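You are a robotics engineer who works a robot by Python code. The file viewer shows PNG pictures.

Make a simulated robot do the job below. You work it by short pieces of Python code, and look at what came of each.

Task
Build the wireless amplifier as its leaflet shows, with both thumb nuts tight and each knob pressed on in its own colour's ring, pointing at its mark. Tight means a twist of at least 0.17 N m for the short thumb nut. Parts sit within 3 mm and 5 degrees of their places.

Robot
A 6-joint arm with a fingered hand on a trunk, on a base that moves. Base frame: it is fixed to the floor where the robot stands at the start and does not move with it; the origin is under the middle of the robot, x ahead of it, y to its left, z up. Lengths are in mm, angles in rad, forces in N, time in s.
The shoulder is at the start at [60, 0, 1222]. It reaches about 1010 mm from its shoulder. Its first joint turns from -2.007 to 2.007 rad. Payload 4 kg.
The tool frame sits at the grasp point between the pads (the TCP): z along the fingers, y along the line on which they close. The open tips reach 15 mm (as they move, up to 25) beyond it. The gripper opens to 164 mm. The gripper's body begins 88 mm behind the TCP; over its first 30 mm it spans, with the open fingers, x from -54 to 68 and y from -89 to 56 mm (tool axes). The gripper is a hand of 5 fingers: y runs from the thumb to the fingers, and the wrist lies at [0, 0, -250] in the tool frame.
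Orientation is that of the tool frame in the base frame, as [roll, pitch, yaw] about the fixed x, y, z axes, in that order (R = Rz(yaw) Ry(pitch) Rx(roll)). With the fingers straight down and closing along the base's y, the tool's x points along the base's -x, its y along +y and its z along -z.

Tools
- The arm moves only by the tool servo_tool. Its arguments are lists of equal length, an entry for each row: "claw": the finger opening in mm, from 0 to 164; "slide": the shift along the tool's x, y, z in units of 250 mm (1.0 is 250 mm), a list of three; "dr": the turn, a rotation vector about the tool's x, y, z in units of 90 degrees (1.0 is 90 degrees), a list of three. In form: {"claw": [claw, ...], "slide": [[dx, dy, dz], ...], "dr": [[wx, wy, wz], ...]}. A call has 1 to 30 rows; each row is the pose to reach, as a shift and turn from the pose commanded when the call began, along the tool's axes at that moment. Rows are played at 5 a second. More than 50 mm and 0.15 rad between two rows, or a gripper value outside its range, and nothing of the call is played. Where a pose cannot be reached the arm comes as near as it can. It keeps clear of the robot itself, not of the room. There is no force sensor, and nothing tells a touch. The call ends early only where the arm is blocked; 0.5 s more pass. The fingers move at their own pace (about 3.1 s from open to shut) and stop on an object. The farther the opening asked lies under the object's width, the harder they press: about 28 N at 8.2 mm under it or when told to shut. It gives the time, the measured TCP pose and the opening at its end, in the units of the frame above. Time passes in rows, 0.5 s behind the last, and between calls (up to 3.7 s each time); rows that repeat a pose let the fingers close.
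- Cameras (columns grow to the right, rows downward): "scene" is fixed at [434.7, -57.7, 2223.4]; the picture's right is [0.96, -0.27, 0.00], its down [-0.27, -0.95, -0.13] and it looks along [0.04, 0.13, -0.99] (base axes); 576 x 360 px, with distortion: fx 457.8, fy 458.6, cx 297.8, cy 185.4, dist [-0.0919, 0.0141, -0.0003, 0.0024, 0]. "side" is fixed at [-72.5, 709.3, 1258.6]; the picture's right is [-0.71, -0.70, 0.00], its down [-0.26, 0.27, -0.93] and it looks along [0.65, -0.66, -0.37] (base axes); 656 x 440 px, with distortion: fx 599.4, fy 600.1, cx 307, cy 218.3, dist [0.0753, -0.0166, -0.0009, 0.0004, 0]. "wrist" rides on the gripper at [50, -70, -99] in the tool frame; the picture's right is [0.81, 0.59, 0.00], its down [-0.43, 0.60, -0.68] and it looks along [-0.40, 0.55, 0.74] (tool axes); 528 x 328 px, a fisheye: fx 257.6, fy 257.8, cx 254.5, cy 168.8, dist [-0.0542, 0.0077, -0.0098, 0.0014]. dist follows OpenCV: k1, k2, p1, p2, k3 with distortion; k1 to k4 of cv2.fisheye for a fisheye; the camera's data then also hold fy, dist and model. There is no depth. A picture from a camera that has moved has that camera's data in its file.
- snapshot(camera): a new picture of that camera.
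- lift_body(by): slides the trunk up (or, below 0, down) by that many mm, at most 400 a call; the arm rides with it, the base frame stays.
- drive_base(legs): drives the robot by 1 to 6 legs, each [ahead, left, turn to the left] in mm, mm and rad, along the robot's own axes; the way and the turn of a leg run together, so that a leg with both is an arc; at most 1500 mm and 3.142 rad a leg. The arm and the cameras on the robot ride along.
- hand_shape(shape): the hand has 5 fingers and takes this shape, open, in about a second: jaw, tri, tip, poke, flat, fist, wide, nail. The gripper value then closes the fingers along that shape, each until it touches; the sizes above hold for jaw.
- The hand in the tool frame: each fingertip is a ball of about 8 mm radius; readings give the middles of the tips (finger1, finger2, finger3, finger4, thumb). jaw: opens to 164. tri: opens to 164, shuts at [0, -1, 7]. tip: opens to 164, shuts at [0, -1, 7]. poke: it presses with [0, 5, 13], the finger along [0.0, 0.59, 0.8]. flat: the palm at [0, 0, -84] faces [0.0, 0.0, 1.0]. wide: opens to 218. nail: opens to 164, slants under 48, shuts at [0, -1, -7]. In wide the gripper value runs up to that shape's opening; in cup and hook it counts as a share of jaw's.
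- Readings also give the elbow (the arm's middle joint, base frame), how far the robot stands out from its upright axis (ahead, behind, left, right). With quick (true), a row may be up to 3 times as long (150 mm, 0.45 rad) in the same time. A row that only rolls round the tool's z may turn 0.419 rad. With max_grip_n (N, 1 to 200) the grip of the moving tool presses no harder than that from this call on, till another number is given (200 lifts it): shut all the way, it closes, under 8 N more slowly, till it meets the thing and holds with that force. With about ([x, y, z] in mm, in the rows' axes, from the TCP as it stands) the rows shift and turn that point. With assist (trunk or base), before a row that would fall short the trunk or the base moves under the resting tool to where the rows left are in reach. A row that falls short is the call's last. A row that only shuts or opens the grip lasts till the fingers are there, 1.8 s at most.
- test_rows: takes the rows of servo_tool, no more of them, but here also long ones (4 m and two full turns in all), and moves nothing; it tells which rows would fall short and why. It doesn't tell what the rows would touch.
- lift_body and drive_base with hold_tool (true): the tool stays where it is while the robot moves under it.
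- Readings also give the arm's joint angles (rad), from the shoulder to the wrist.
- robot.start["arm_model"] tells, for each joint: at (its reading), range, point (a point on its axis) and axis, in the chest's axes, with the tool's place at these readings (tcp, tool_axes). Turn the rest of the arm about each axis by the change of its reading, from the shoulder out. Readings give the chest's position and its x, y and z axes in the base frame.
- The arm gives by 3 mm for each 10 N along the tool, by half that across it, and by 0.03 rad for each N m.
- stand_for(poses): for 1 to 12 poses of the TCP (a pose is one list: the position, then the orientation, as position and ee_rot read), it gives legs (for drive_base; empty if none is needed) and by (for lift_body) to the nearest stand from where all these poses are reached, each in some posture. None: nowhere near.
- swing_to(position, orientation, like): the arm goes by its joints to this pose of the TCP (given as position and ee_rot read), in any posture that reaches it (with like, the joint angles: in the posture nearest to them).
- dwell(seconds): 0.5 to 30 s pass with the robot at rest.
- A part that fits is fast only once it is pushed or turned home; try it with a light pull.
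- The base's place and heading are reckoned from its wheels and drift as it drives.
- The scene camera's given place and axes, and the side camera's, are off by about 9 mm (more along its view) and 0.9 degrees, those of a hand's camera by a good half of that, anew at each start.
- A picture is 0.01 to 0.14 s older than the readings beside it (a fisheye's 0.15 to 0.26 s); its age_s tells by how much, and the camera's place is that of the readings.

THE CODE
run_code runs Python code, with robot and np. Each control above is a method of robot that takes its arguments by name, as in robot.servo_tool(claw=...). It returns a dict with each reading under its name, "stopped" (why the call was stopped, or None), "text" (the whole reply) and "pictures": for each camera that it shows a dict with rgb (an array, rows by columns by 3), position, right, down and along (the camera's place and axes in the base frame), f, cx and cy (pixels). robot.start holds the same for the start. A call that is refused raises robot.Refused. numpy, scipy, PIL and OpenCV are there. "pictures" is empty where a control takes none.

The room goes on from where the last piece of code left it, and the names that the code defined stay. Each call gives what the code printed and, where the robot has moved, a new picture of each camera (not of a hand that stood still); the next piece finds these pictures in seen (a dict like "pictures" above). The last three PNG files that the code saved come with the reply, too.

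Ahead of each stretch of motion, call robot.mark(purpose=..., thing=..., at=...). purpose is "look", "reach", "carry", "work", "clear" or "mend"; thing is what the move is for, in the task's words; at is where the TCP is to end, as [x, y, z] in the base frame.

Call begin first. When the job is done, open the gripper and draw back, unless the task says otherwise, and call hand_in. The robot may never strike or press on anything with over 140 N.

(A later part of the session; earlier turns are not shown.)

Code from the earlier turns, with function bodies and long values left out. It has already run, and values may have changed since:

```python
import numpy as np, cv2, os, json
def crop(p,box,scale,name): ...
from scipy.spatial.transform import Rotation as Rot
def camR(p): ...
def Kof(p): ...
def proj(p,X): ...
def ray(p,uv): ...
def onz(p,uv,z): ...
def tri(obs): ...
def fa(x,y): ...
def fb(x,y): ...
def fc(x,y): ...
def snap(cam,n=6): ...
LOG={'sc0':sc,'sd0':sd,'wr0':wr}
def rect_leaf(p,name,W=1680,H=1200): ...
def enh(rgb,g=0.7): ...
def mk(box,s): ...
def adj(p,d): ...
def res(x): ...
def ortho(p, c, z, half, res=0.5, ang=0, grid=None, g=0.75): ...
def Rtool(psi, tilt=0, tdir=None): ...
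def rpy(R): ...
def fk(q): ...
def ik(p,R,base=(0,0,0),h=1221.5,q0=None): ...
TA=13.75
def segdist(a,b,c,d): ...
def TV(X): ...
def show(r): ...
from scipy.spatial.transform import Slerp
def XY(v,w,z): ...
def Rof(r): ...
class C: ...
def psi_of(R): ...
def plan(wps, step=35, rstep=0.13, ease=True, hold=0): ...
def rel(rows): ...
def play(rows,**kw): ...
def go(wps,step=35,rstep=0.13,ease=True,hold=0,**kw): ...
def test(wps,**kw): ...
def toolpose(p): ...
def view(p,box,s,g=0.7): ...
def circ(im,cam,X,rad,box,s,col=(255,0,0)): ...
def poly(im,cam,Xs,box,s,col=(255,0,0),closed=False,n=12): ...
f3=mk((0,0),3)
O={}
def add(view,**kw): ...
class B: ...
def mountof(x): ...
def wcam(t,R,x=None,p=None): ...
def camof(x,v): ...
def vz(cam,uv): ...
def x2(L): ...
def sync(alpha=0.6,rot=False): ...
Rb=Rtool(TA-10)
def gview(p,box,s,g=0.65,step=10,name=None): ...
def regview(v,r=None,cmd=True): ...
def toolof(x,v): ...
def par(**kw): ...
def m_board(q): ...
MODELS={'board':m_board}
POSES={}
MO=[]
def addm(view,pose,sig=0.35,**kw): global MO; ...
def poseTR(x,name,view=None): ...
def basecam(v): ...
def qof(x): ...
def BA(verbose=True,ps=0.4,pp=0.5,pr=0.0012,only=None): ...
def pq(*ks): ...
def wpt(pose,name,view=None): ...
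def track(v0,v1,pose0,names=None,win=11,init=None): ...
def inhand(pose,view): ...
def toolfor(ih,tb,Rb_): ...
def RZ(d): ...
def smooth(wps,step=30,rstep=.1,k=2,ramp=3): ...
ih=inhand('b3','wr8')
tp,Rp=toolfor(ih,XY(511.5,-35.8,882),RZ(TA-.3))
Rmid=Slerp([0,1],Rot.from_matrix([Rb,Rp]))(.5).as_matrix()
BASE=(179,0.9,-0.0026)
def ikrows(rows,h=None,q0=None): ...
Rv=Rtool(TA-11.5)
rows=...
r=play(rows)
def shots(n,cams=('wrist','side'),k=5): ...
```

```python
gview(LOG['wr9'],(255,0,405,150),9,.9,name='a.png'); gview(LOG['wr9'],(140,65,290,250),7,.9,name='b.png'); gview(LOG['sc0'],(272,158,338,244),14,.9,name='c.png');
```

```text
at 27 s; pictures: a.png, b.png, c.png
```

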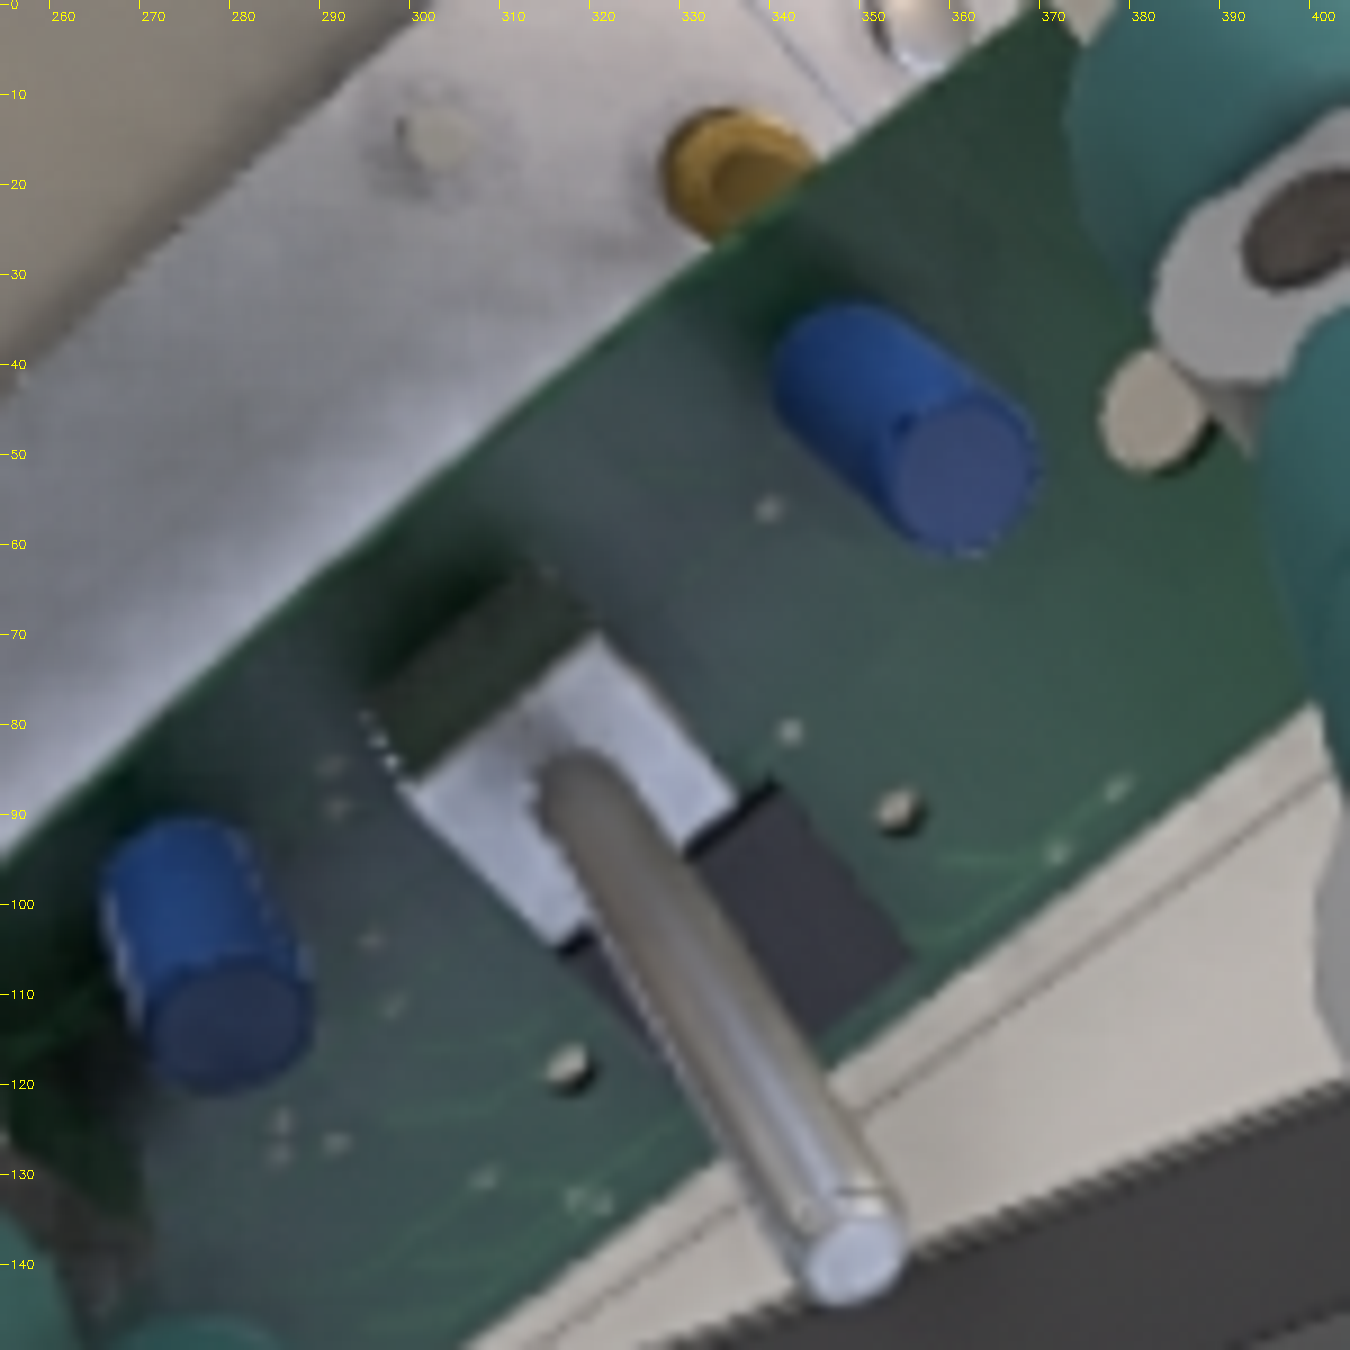

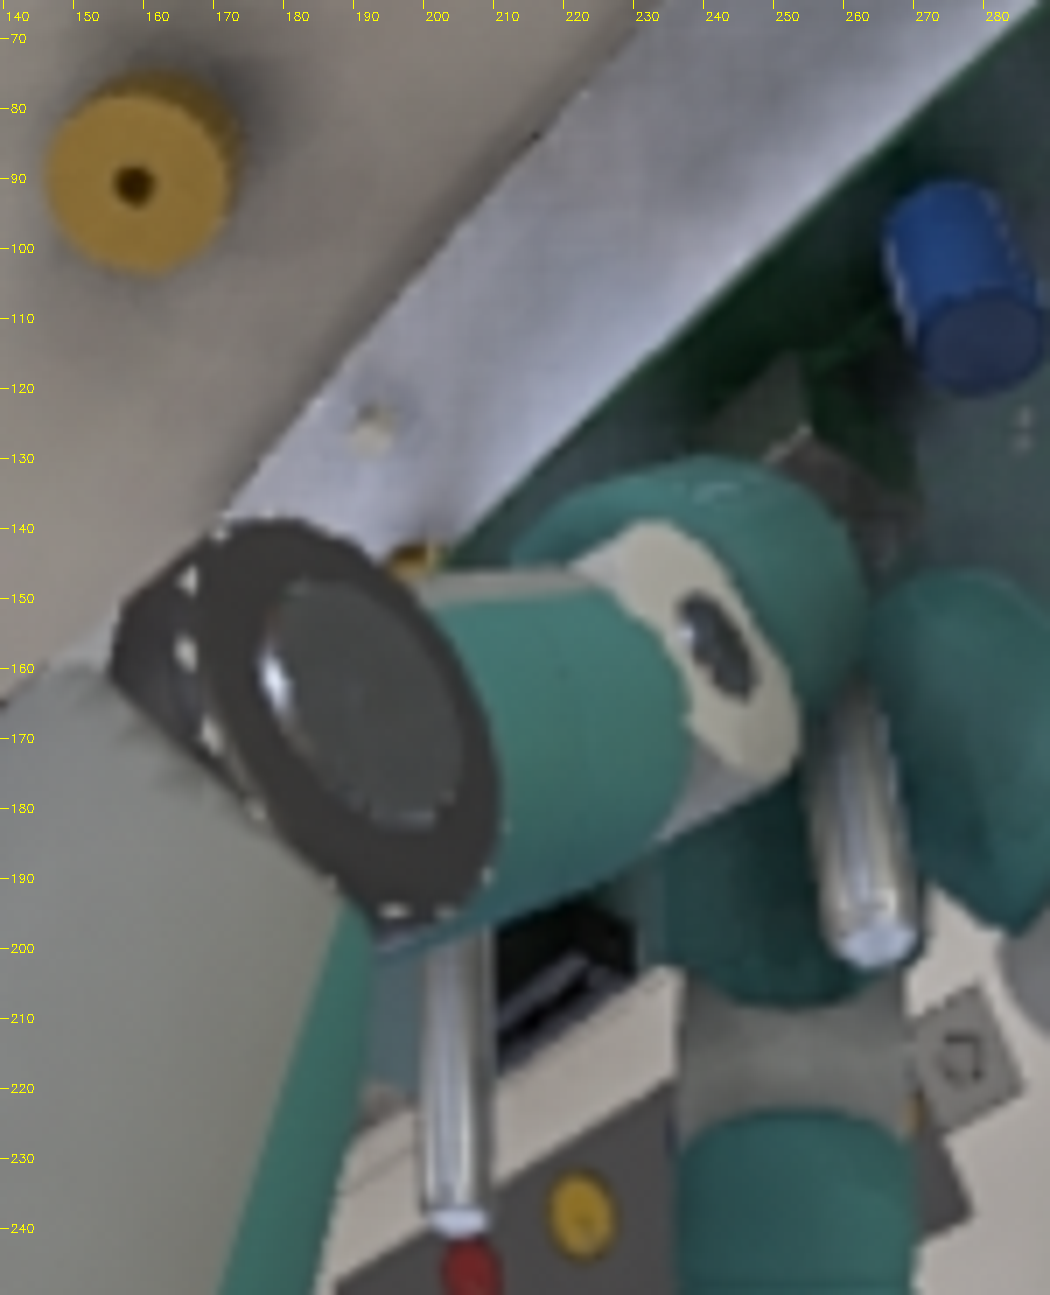

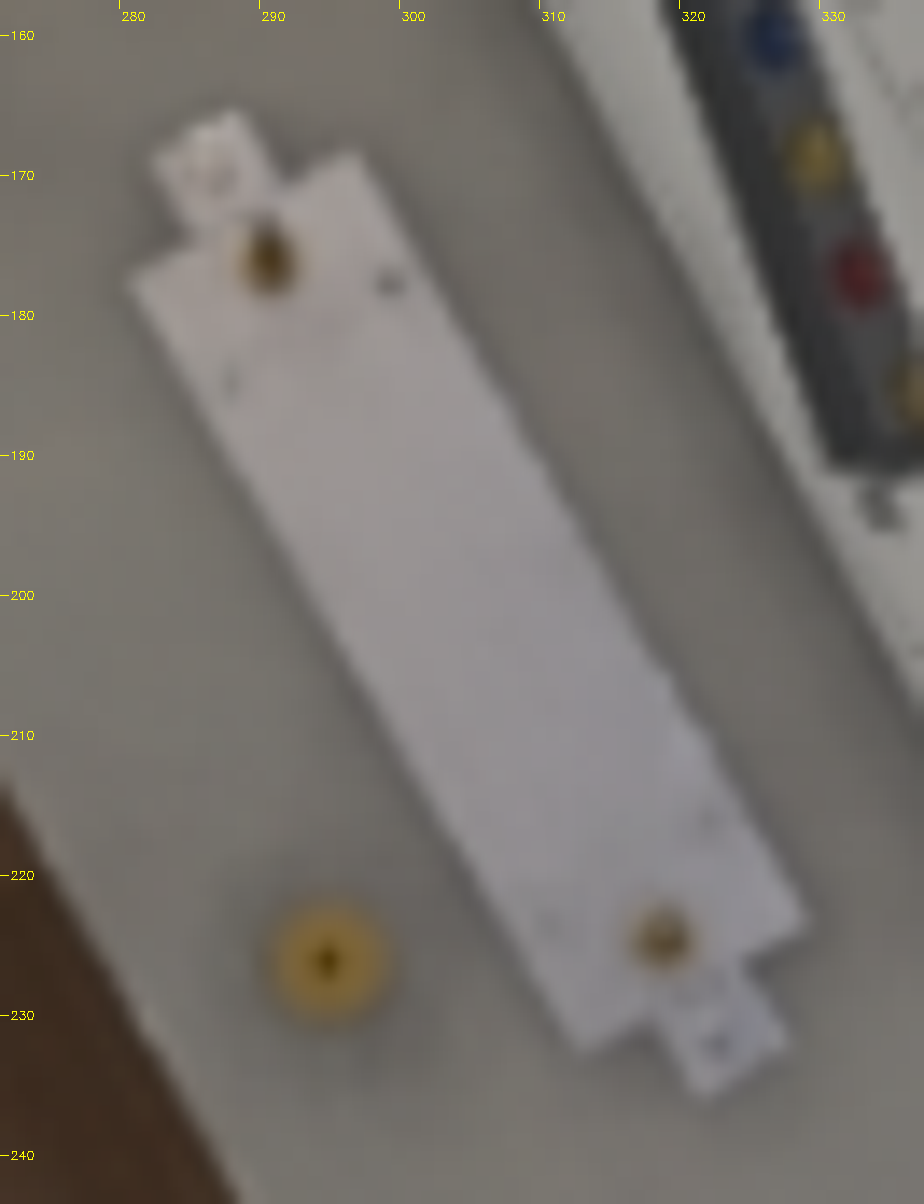

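```python
par(cL=(101,3),cW=(29.5,2),colh=(4.5,1.5),psh=(38,4),pth=(50,4),sv=(20,3),sw=(72,4),bw=(112,4))
def m_ch(q):
    d={}
    for n,a,b in(('FL',-1,1),('FR',-1,-1),('BL',1,1),('BR',1,-1)): d[n]=(a*q['cW'],b*q['cL'],0); d['s'+n]=(a*q['sv'],b*q['sw'],q['colh'])
    for n,b in(('L',1),('R',-1)): d['col'+n]=(0,b*q['hs'],q['colh']); d['sho'+n]=(0,b*q['hs'],q['psh']); d['top'+n]=(0,b*q['hs'],q['pth']); d['bolt'+n]=(0,b*q['bw'],1.5)
    return d
MODELS['ch']=m_ch; POSES['ch']=dict(model='ch',prior=[511.5,-35.7,802,0,0,0],sig=[10,10,10,.02,.02,3])
for k in('postLbase','postRbase','postLtop','postRtop'): O.pop(k,None)
g=mk((250,170),8); addm('sd9','ch',BL=g(128,1063),FL=g(404,1147),FR=g(895,724),BR=g(650,661),topL=g(300,817),topR=g(750,491),shoL=g(301,888),shoR=g(748,545),colL=g(301,1052),colR=g(743,697),sFL=g(450,1036),sBL=g(259,980),sBR=g(615,698),sFR=g(791,748))
POSES['b4']=dict(model='board',prior=[511,-36,880,0,7,0],sig=[20,20,20,15,15,10])
addm('sd9','b4',holeL=g(276,691),FL=g(375,733),BL=g(124,697),FR=g(895,370),c3=g(777,337))
g=mk((272,158),14); addm('sc','ch',FL=g(123,277),BL=g(354,146),BR=g(815,921),FR=g(582,1058),colL=g(270,264),colR=g(662,939),sBL=g(389,283))
addm('wr0','ch',sig=.6,colL=fc(1064,648),colR=fc(817,477),topL=fc(1080,718),topR=fc(824,552)); addm('wr2','ch',sig=.6,colR=f3(980,260))
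g=mk((255,0),9); addm('wr9','ch',colL=g(747,181),sFL=g(440,135))
addm('wr9','b4',holeL=g(1160,414),c1=g(964,476),c2=g(231,1024),p1FL=g(598,632),p1FR=g(404,794),p1BL=g(743,797),p1BR=g(557,952),sh1=g(853,1257),pinL=g(902,812),pinR=g(571,1071))
g=mk((140,65),7); addm('wr9','ch',sig=.6,sFR=g(371,436)); addm('wr9','b4',sig=.5,p2FL=g(806,428),sh2=g(876,940),sh3=g(457,1217)); add('wr9',nutF=g(135,185))
add('sd',nutF=mk((250,170),8)(968,806)); add('sc',nutF=mk((272,158),14)(329,963))
BA(verbose=['wr9','sd9','sc','wr0']); pq('hs','cL','cW','colh','psh','pth','sv','sw','bL','bW','sh')
for k in('L','R'): print(k,TV(wpt('b4','hole'+k))[0],TV(wpt('ch','top'+k))[0])
print(TV(toolof(B.x,'wr9')[0]),B.x['sd'])
```

```text
sc b0 rms 0.23 {} d [-0.41 -9.35  1.25] [ 0.89 -0.35 -0.91]
sd9 ch rms 0.25 {} d [  5.46  -4.72 -13.78] [-0.25  0.16 -0.36]
sd9 b4 rms 0.38 {'FL': [-0.8, -0.4]} d [  5.46  -4.72 -13.78] [-0.25  0.16 -0.36]
sc ch rms 0.22 {} d [-0.41 -9.35  1.25] [ 0.89 -0.35 -0.91]
wr0 ch rms 0.53 {'colR': [-0.4, 0.8]} d [-0.    0.01  0.21] [ 0.01  0.03 -0.  ]
wr9 ch rms 0.32 {} d [ 0.17 -0.02 -1.19] [-0.01 -0.02  0.01]
wr9 b4 rms 0.19 {} d [ 0.17 -0.02 -1.19] [-0.01 -0.02  0.01]
mount [-1.75  4.31 10.12] [-0.07  0.47  0.29] +- [0.63 0.79 1.25] [0.09 0.09 0.13]
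b0 [ 857.14 -123.83  808.42   -0.01    0.05    2.14] +- [0.68 0.67 1.65 0.17 0.2  0.16]
b1 [ 858.1  -123.41  810.76    0.21    1.35    2.13] +- [0.82 0.78 1.42 0.19 0.29 0.2 ]
b2 [ 856.03 -125.71  840.95   -2.91    7.06   -0.57] +- [0.83 0.78 1.43 0.24 0.37 0.23]
b3 [ 855.85 -125.32  839.75   -2.73    7.47    1.11] +- [0.84 0.79 1.43 0.28 0.41 0.23]
ch [511.97 -35.5  801.94   0.    -0.    -0.05] +- [0.79 0.76 1.54 0.02 0.02 0.16]
b4 [512.63 -33.76 879.82  -0.73   7.17  -2.16] +- [0.81 0.74 1.47 0.18 0.32 0.2 ]
{'hs': (88.11, 0.29), 'cL': (100.82, 0.46), 'cW': (29.53, 0.29), 'colh': (4.6, 0.46), 'psh': (38.42, 0.63), 'pth': (51.44, 0.76), 'sv': (20.98, 0.27), 'sw': (69.96, 0.37), 'bL': (97.11, 0.35), 'bW': (25.9, 0.21), 'sh': (50.22, 0.46)}
L [515.81  54.28 878.7 ] [512.05  52.61 853.39]
R [ 509.45 -121.8   880.93] [ 511.9  -123.61  853.38]
[[501.23 -34.23 915.32]] [  5.46  -4.72 -13.78  -0.     0.    -0.01]
at 27 s; pictures: none, as the robot has not moved
```

```python
def moveobj(pose,view,tb,Rb_):
    # commanded pose that takes the held object from its measured pose to (tb,Rb_)
    t0,R0=poseTR(B.x,pose,view); dR=Rb_@R0.T
    return tb+dR@(C.p-t0), dR@C.R
def chp(v,w,z): return wpt('ch',(v,w,z))
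Rch=poseTR(B.x,'ch')[1]
tp,Rp=moveobj('b4','wr9',chp(0,0,58),Rch@Rot.from_euler('y',.7,degrees=True).as_matrix()); print(TV(tp),psi_of(Rp))
rows=plan([(tp,Rp,None)],step=5,rstep=.03,hold=2); ikrows(rows[-1:])
robot.mark(purpose='carry',thing='circuit board',at=list(tp))
r=play(rows); shots(10)
gview(LOG['wr10'],(255,0,405,150),9,.9,name='a.png'); gview(LOG['sd10'],(250,190,390,330),9,.7,name='b.png');gview(LOG['wr10'],(140,65,290,250),7,.9,name='c.png');
```

```text
[[496.28 -37.62 895.55]] 4.213413407372378
[496. -38. 896.] [-0.31  0.95  0.    2.47 -0.01 -0.39  0.24] 0.0
t 29.1 cmd [496.28 -37.62 895.55] psi 4.2 | err [0.36 0.2  1.85] rot [-0.15  0.13 -0.15] w 0.1 q [-0.311, 0.942, 0.0, 2.471, -0.016, -0.384, 0.25] chest z 1370.3
at 29 s; pictures: scene, wrist, side, a.png, b.png, c.png
```

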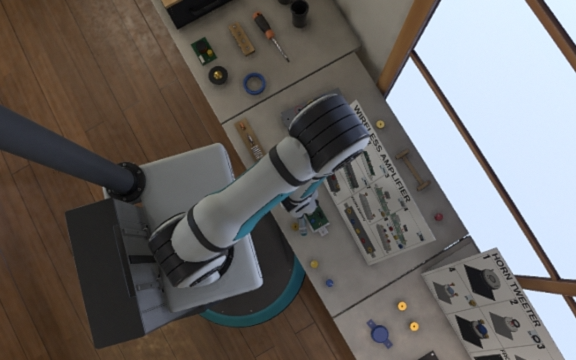

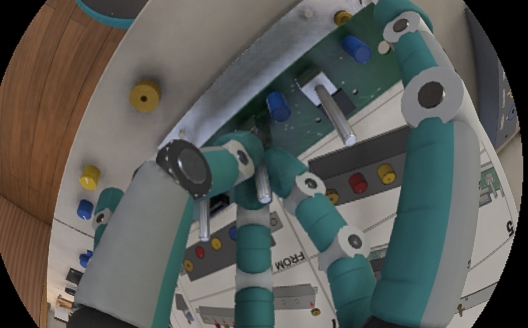

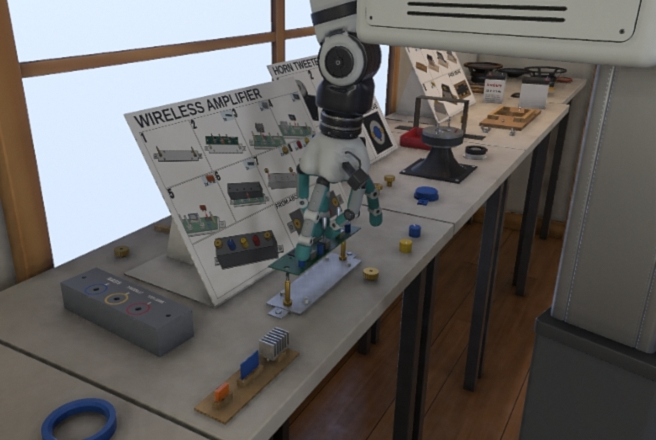

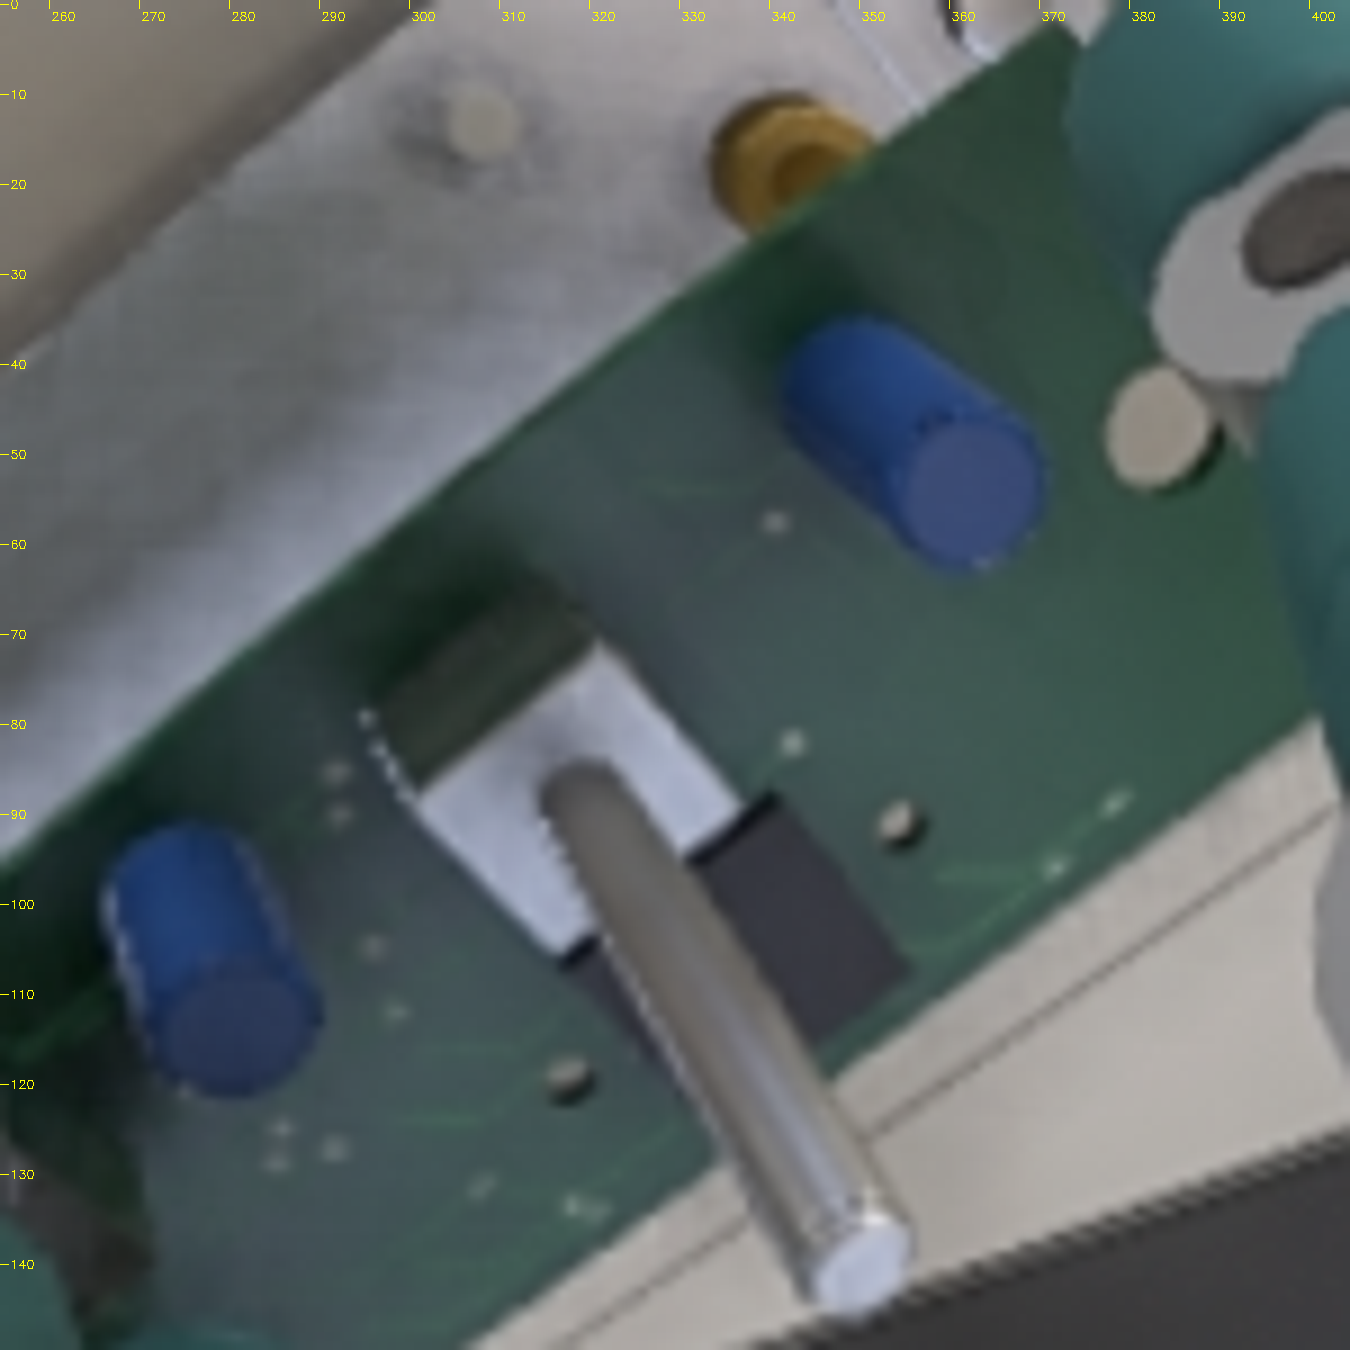

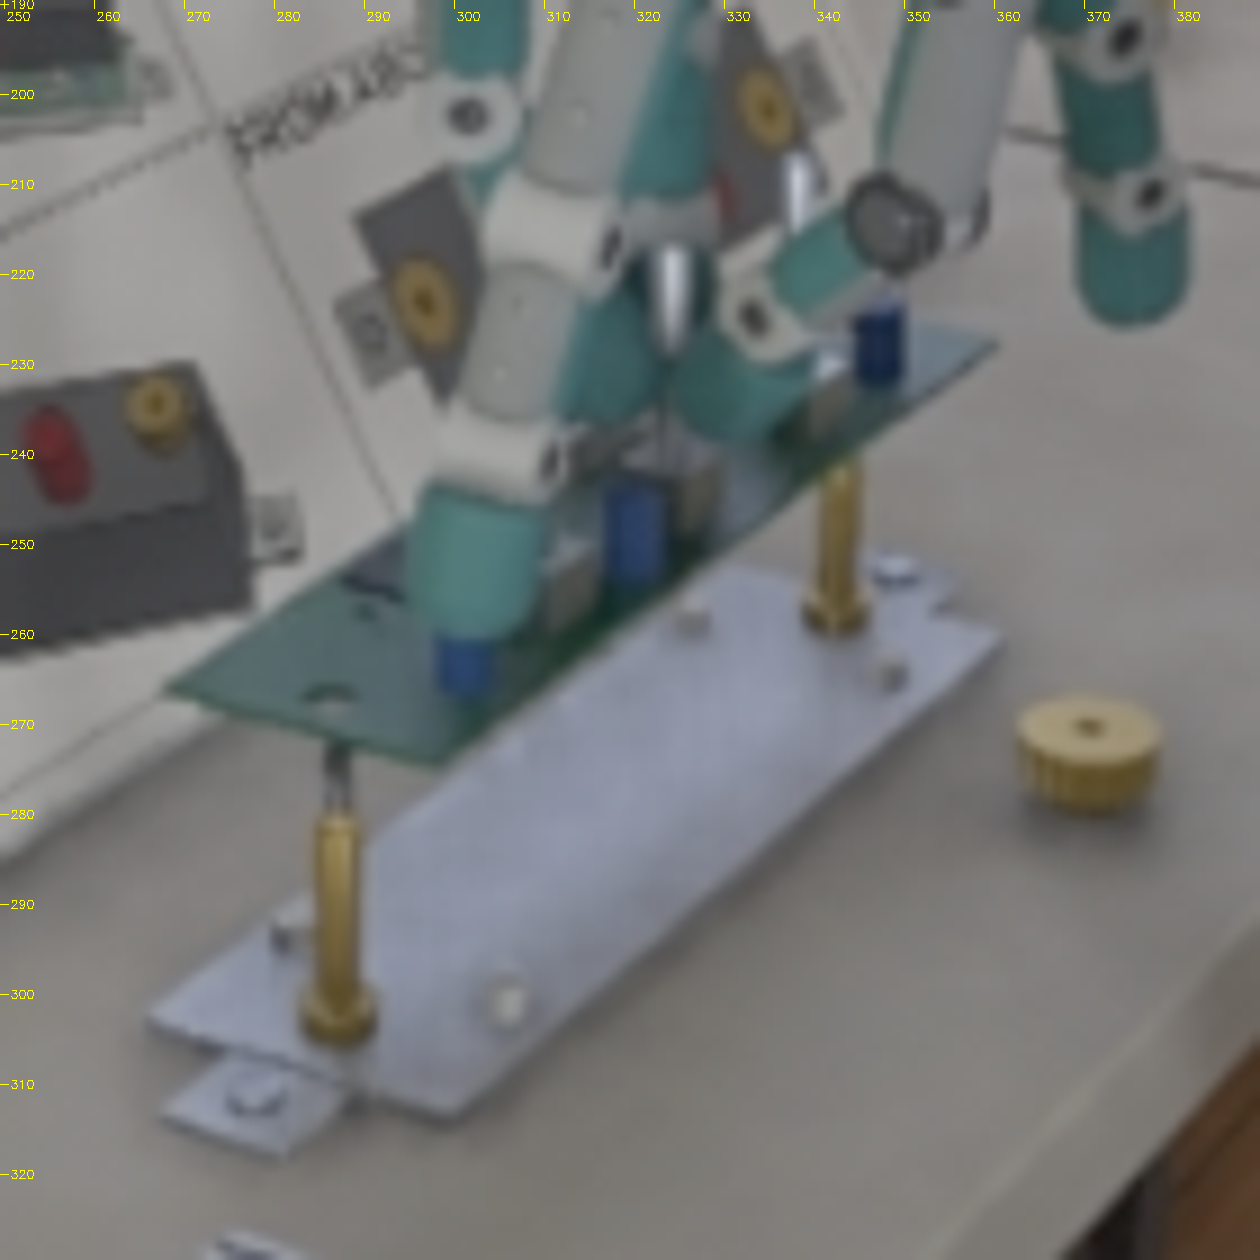

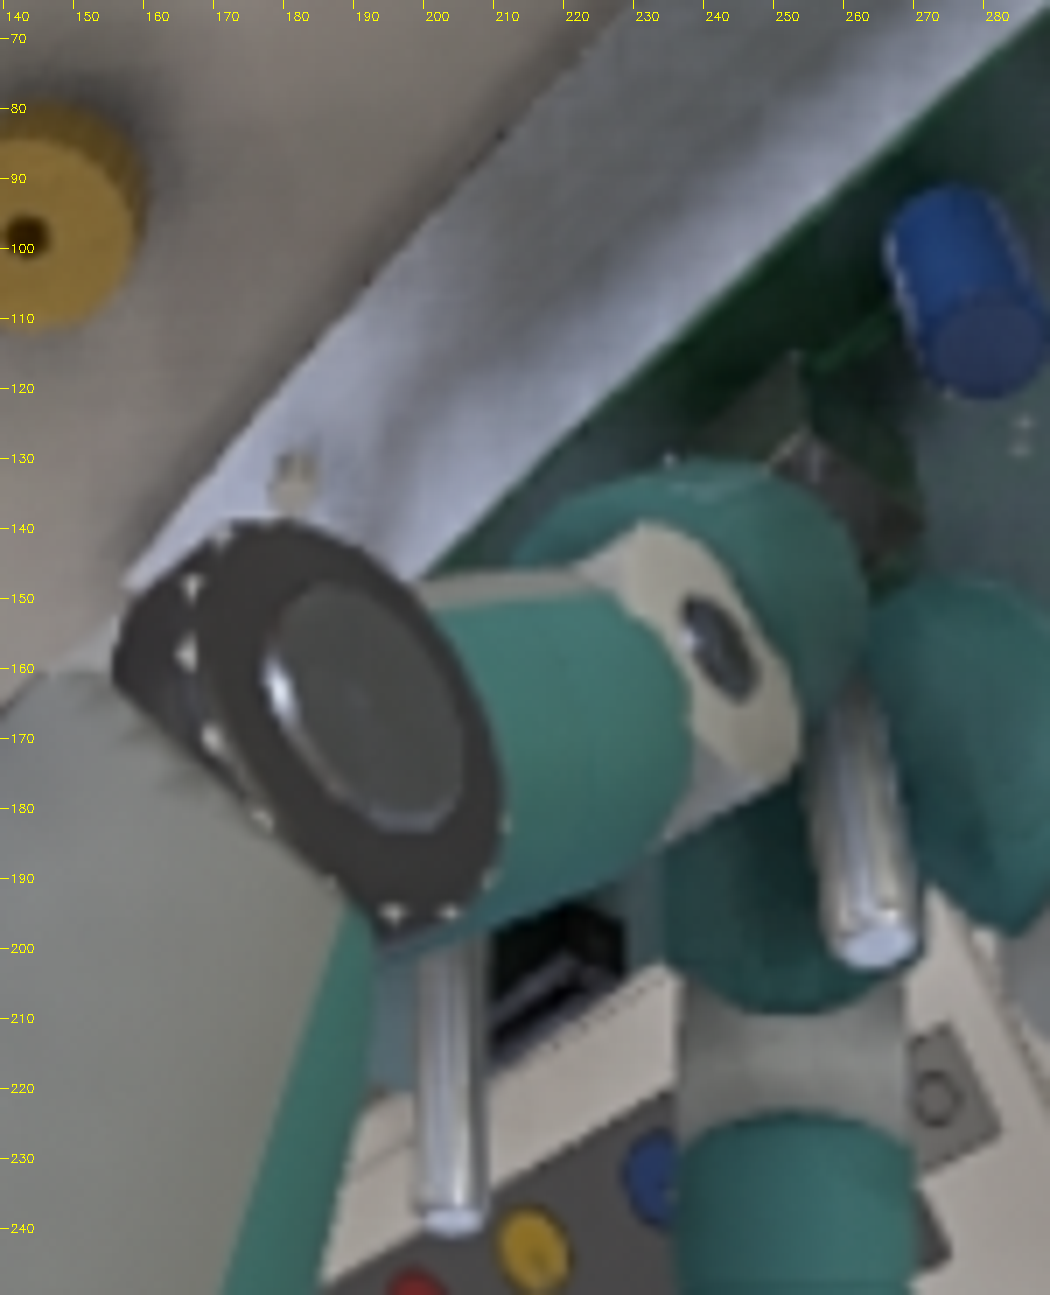

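```python
POSES['b5']=dict(model='board',prior=[511,-36,860,0,0,0],sig=[20,20,20,15,15,10])
o=track('wr9','wr10','b4'); addm('wr10','b5',**o)
g=mk((255,0),9); addm('wr10','ch',colL=g(800,172),sFL=g(484,125))
g=mk((140,65),7); addm('wr10','ch',sig=.6,sFR=g(293,492)); add('wr10',nutF=g(28,236))
g=mk((250,190),9); addm('sd10','b5',holeL=g(329,696),BL=g(160,688),FL=g(440,760),FR=g(1003,343),sh2=g(674,250),sh3=g(798,154))
BA(verbose=['wr10','sd10'])
for k in('L','R'): print(k,TV(wpt('b5','hole'+k))[0],TV(wpt('ch','top'+k))[0])
print(TV(toolof(B.x,'wr10')[0]))
```

```text
lost c1 0.55
wr10 b5 rms 0.19 {} d [ 0.14  0.28 -0.39] [ 0.03 -0.03  0.  ]
wr10 ch rms 0.56 {'colL': [0.9, 0.7], 'sFR': [0.7, 0.1]} d [ 0.14  0.28 -0.39] [ 0.03 -0.03  0.  ]
sd10 b5 rms 0.41 {'sh2': [-0.3, -1.1]} d [  6.34  -5.49 -12.86] [-0.25  0.24 -0.35]
mount [-1.83  4.2  10.59] [-0.1   0.49  0.28] +- [0.63 0.79 1.18] [0.09 0.09 0.13]
b0 [ 857.03 -123.79  808.07    0.01    0.04    2.15] +- [0.67 0.65 1.58 0.16 0.2  0.16]
b1 [ 858.   -123.41  810.35    0.23    1.32    2.14] +- [0.82 0.78 1.34 0.19 0.27 0.2 ]
b2 [ 855.92 -125.7   840.54   -2.87    7.05   -0.55] +- [0.82 0.78 1.35 0.25 0.36 0.23]
b3 [ 855.74 -125.31  839.33   -2.67    7.48    1.13] +- [0.83 0.78 1.35 0.27 0.39 0.23]
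ch [511.78 -35.7  802.29   0.     0.    -0.03] +- [0.72 0.69 1.34 0.02 0.02 0.15]
b4 [512.46 -33.92 880.19  -0.71   7.14  -2.13] +- [0.75 0.7  1.27 0.17 0.29 0.19]
b5 [512.01 -35.83 861.61  -0.25   0.99  -1.03] +- [0.76 0.72 1.3  0.17 0.29 0.19]
L [513.58  52.2  861.22] [511.83  52.34 853.69]
R [ 510.44 -123.87  862.01] [ 511.73 -123.76  853.68]
[[496.89 -36.65 895.93]]
at 29 s; pictures: none, as the robot has not moved
```

```python
Rch=poseTR(B.x,'ch')[1]; Rt=Rch@Rot.from_euler('yz',[.8,.15],degrees=True).as_matrix()
p1,R1=moveobj('b5','wr10',chp(0,0,56.5),Rt); p2=p1+[0,0,-12]
robot.mark(purpose='carry',thing='circuit board',at=list(p2))
r=play([(p1,R1,0.),(p1+[0,0,-3],R1,0.),(p1+[0,0,-6],R1,0.),(p1+[0,0,-9],R1,0.),(p2,R1,0.)]); shots(11)
gview(LOG['wr11'],(255,0,405,150),9,.9,name='a.png'); gview(LOG['sd11'],(250,190,390,330),9,.7,name='b.png');gview(LOG['wr11'],(140,65,290,250),7,.9,name='c.png');
```

```text
t 30.6 cmd [495.97 -37.96 880.67] psi 5.3 | err [-0.45  1.43  0.63] rot [ 0.16  0.24 -0.21] w 0.6 q [-0.298, 0.997, 0.0, 2.443, -0.04, -0.414, 0.243] chest z 1370.3
at 31 s; pictures: scene, wrist, side, a.png, b.png, c.png
```

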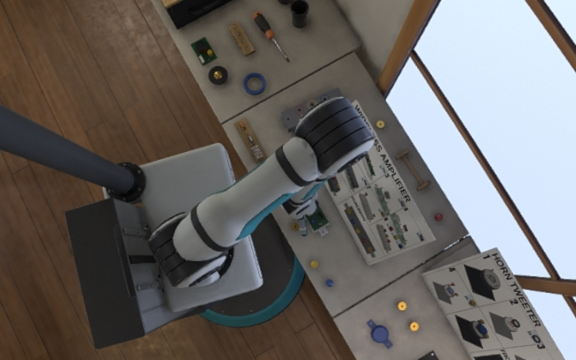

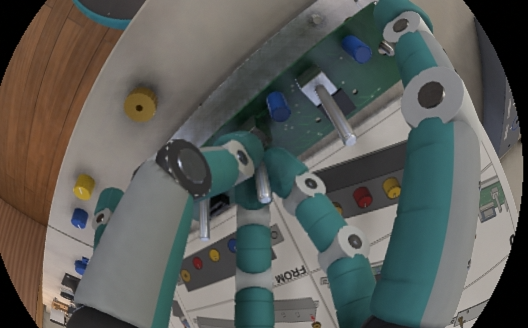

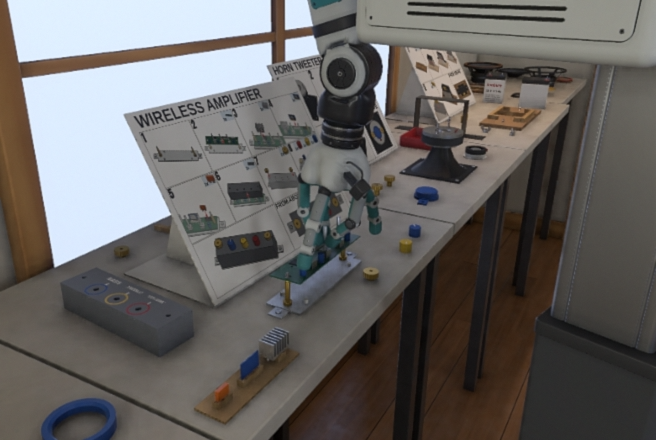

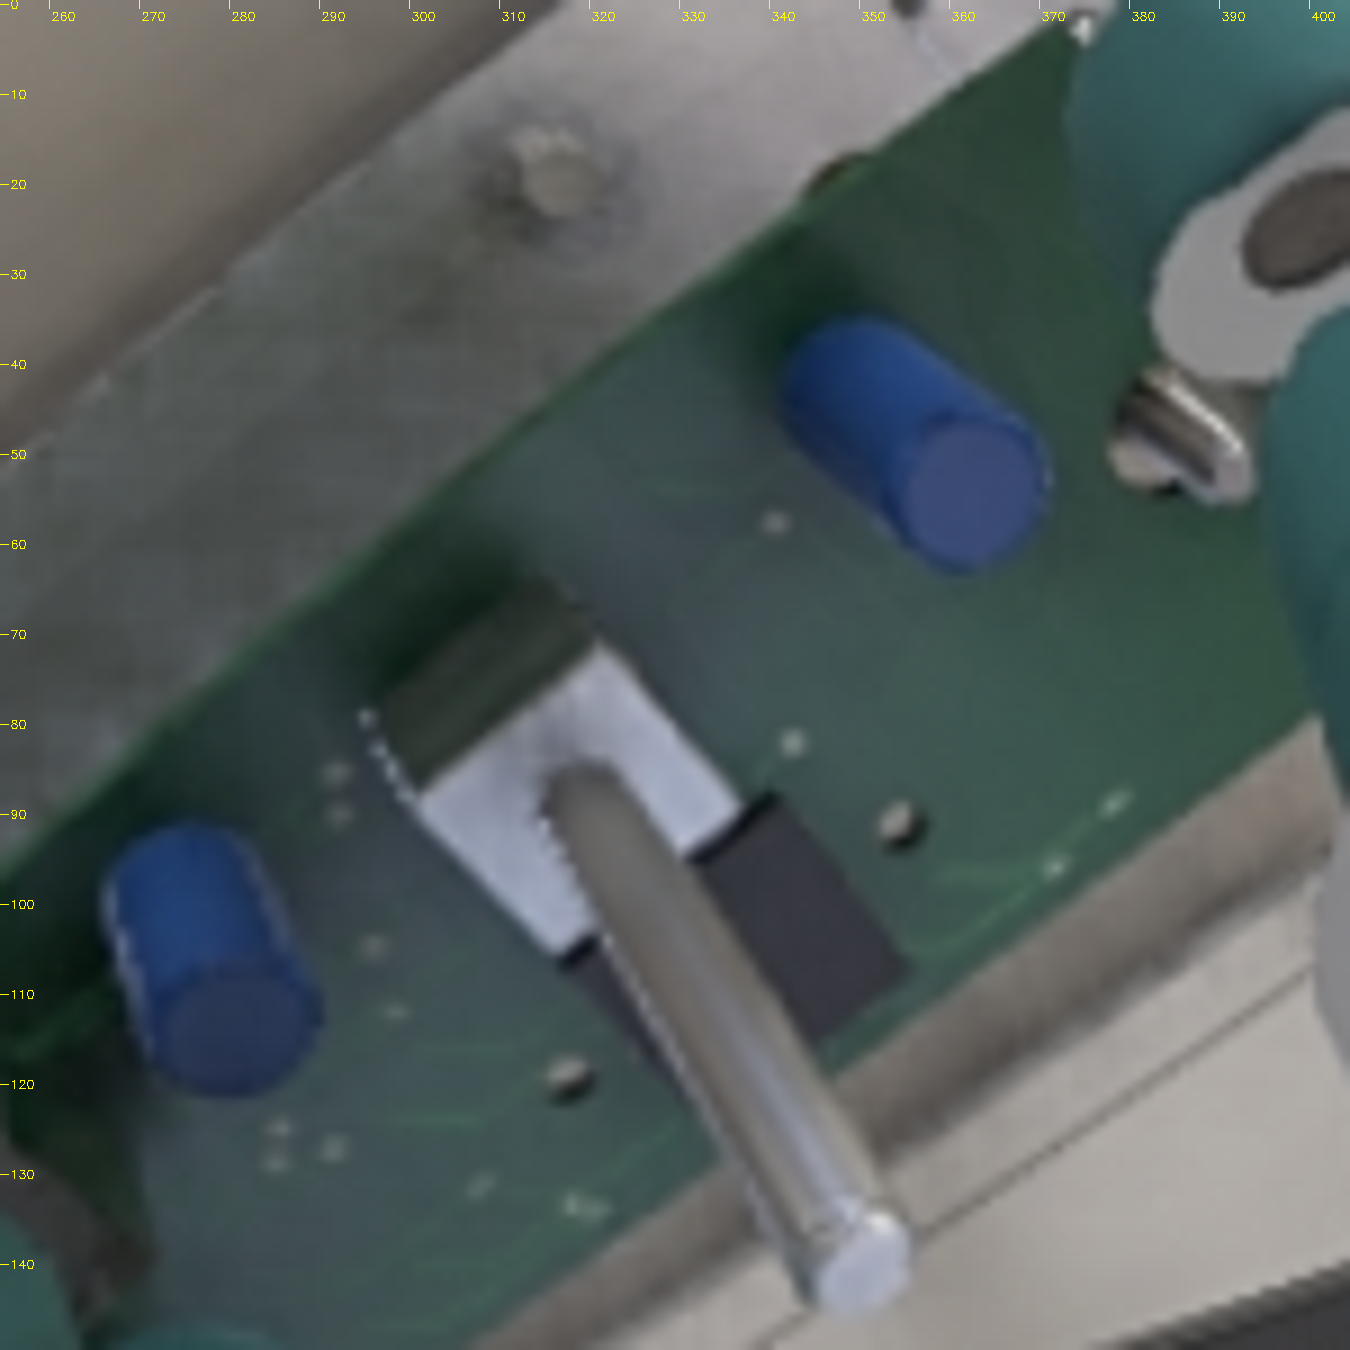

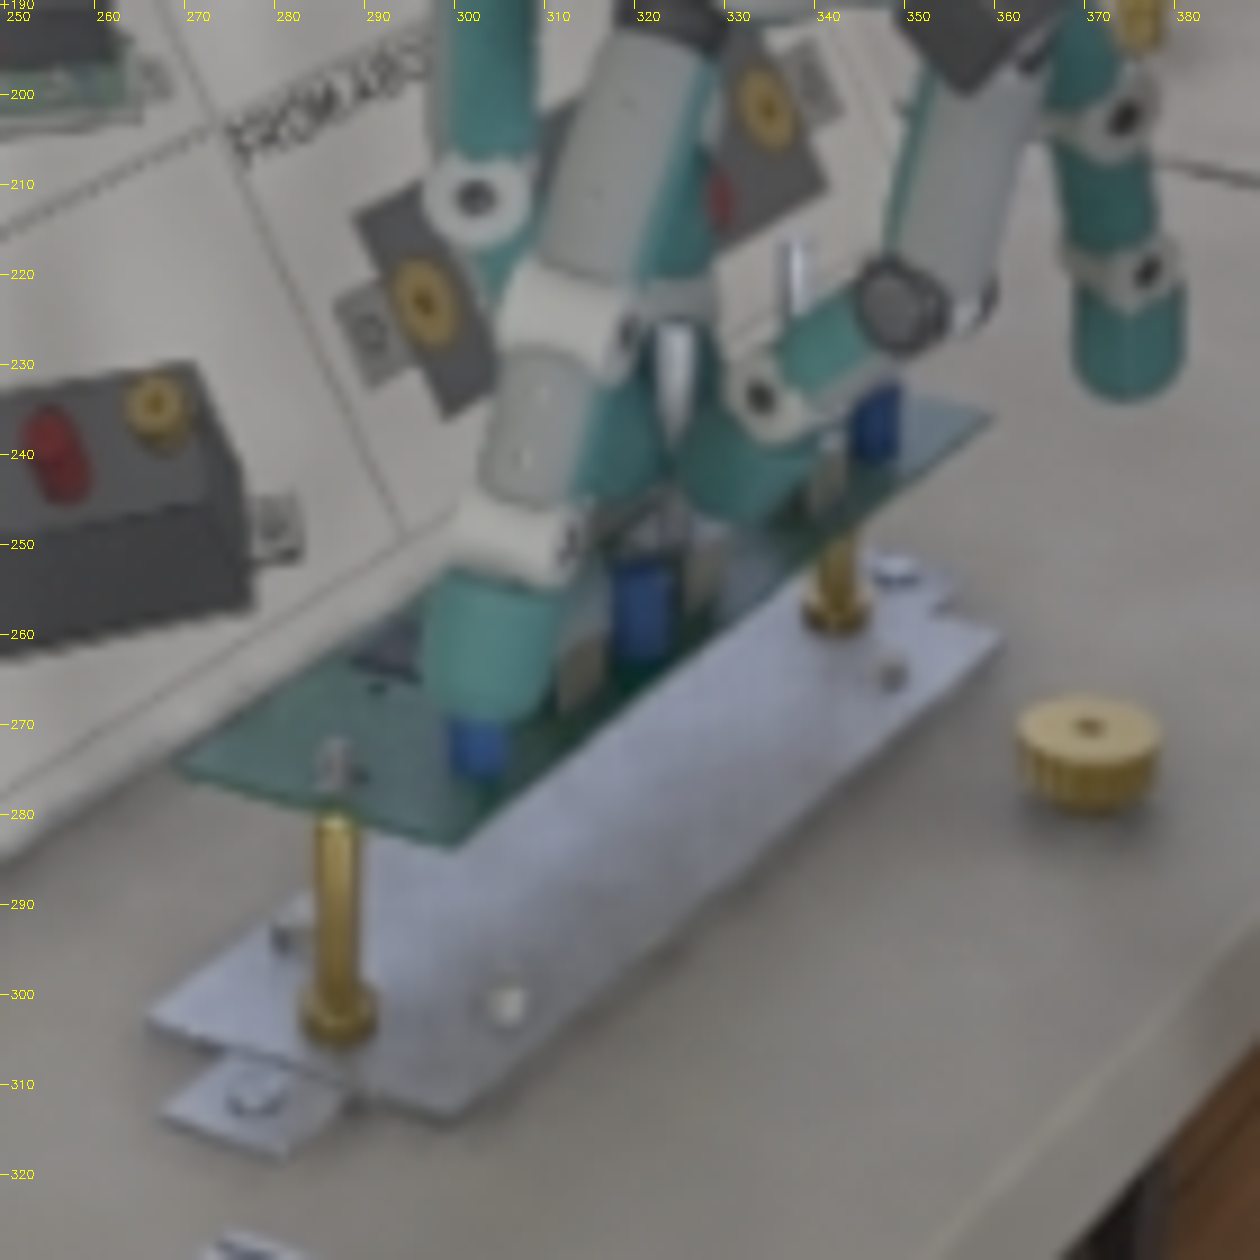

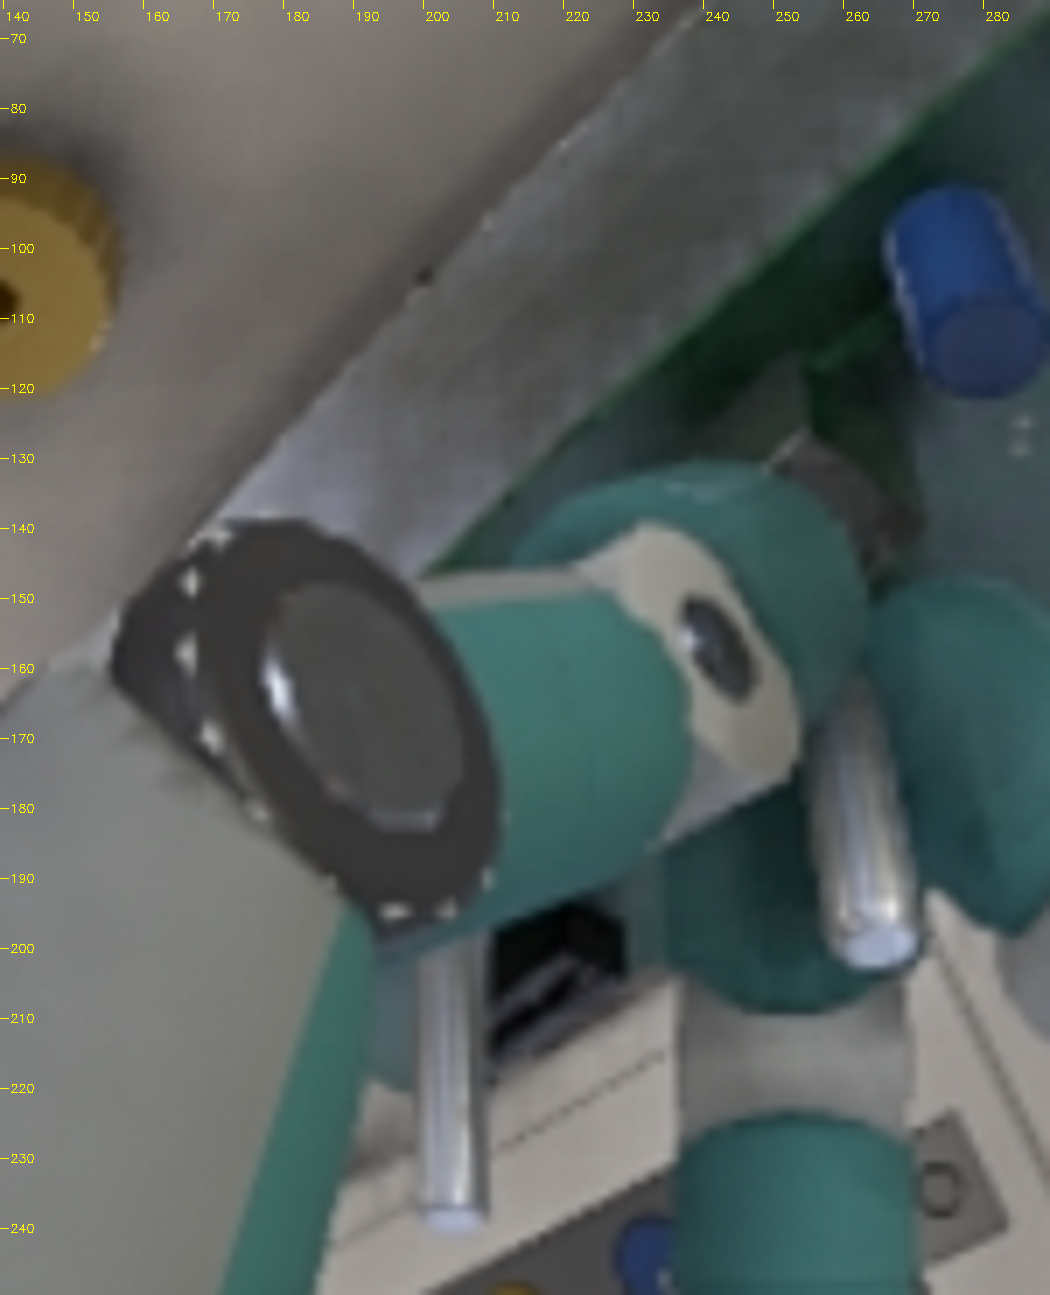

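```python
POSES['b6']=dict(model='board',prior=[511,-36,846,0,0,0],sig=[20,20,20,15,15,10])
o=track('wr10','wr11','b5',names=['c2','p1FL','p1FR','p1BL','p1BR','sh1','pinL','pinR','p2FL','sh2','sh3']); addm('wr11','b6',**o)
g=mk((255,0),9); addm('wr11','ch',topL=g(1226,479),sFL=g(562,183))
g=mk((250,190),9); addm('sd11','b6',BL=g(172,762),FL=g(457,845),FR=g(997,417),sh2=g(677,329))
BA(verbose=['wr11','sd11'])
for k in('L','R'): print(k,TV(wpt('b6','hole'+k))[0],TV(wpt('ch','top'+k))[0])
```

```text
lost sh1 0.6
lost sh3 0.73
wr11 b6 rms 0.18 {} d [-0.05  0.02  0.04] [ 0.01 -0.   -0.  ]
wr11 ch rms 0.12 {} d [-0.05  0.02  0.04] [ 0.01 -0.   -0.  ]
sd11 b6 rms 0.39 {'BL': [0.3, 0.8]} d [  6.24  -5.59 -12.6 ] [-0.24  0.26 -0.34]
mount [-1.79  4.16 10.63] [-0.11  0.49  0.28] +- [0.62 0.78 1.17] [0.09 0.08 0.13]
b0 [ 856.97 -123.76  808.16    0.01    0.03    2.15] +- [0.67 0.65 1.53 0.16 0.2  0.16]
b1 [ 857.91 -123.36  810.42    0.23    1.34    2.16] +- [0.81 0.77 1.32 0.18 0.26 0.19]
b2 [ 855.84 -125.64  840.62   -2.87    7.05   -0.55] +- [0.82 0.77 1.33 0.25 0.35 0.22]
b3 [ 855.66 -125.25  839.4    -2.67    7.49    1.14] +- [0.82 0.77 1.33 0.27 0.38 0.22]
ch [511.76 -35.74 802.24   0.     0.    -0.03] +- [0.7  0.65 1.29 0.02 0.02 0.15]
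b4 [512.4  -33.9  880.22  -0.71   7.15  -2.12] +- [0.74 0.67 1.23 0.17 0.28 0.19]
b5 [511.94 -35.78 861.68  -0.26   0.99  -1.02] +- [0.74 0.69 1.25 0.17 0.28 0.19]
b6 [510.94 -35.94 846.76   0.13   0.88   0.03] +- [0.74 0.65 1.24 0.23 0.34 0.23]
L [510.9   52.07 846.97] [511.8   52.26 853.37]
R [ 510.99 -123.95  846.56] [ 511.72 -123.76  853.36]
at 31 s; pictures: none, as the robot has not moved
```

```python
def shift(v0,v1,pose,names):
    o=track(v0,v1,pose,names); m0={m[2]:m[3] for m in MO if m[0]==v0 and m[1]==pose}
    d={k:(o[k]-m0[k]).round(1).tolist() for k in o}; print(d); return max([np.abs(v).max() for v in d.values()]+[0]) if d else 99
p0=C.p+XY(.75,.3,0)
robot.mark(purpose='carry',thing='circuit board',at=list(p0+[0,0,-39.5]))
r=play([(p0+[0,0,-d],C.R,0.) for d in(1,4,7,10,14)]); shots(12)
nm=['c2','p1FL','p1FR','p1BL','p1BR','pinL','pinR','sh2']
if shift('wr11','wr12','b6',nm)<2.5:
    r=play([(p0+[0,0,-d],C.R,0.) for d in(18,24,30,34,37,38.5,39.5)]); shots(13); shift('wr11','wr13','b6',nm)
    n=13
else: n=12
gview(LOG[f'wr{n}'],(255,0,405,150),9,.9,name='a.png'); gview(LOG[f'sd{n}'],(250,190,390,330),9,.7,name='b.png');
```

```text
t 32.1 cmd [496.72 -37.66 866.67] psi 5.3 | err [0.93 1.02 1.53] rot [ 0.16  0.24 -0.21] w 0.3 q [-0.304, 1.045, 0.0, 2.412, -0.037, -0.431, 0.244] chest z 1370.3
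{'c2': [0.1, 0.1], 'p1FL': [0.3, 0.3], 'p1FR': [0.3, 0.4], 'p1BL': [0.3, 0.4], 'p1BR': [0.2, 0.2], 'pinL': [0.1, 0.7], 'pinR': [-0.0, 0.3], 'sh2': [-0.4, 0.1]}
t 34.0 cmd [496.72 -37.66 841.17] psi 5.3 | err [0.4  1.77 2.43] rot [ 0.16  0.24 -0.21] w 0.6 q [-0.302, 1.126, 0.0, 2.358, -0.037, -0.456, 0.243] chest z 1370.4
lost pinL 0.55
lost pinR 0.61
{'c2': [0.3, 0.4], 'p1FL': [1.0, 0.7], 'p1FR': [1.0, 0.7], 'p1BL': [1.0, 1.1], 'p1BR': [0.9, 1.1], 'sh2': [-0.2, 1.3]}
at 34 s; pictures: scene, wrist, side, a.png, b.png
```

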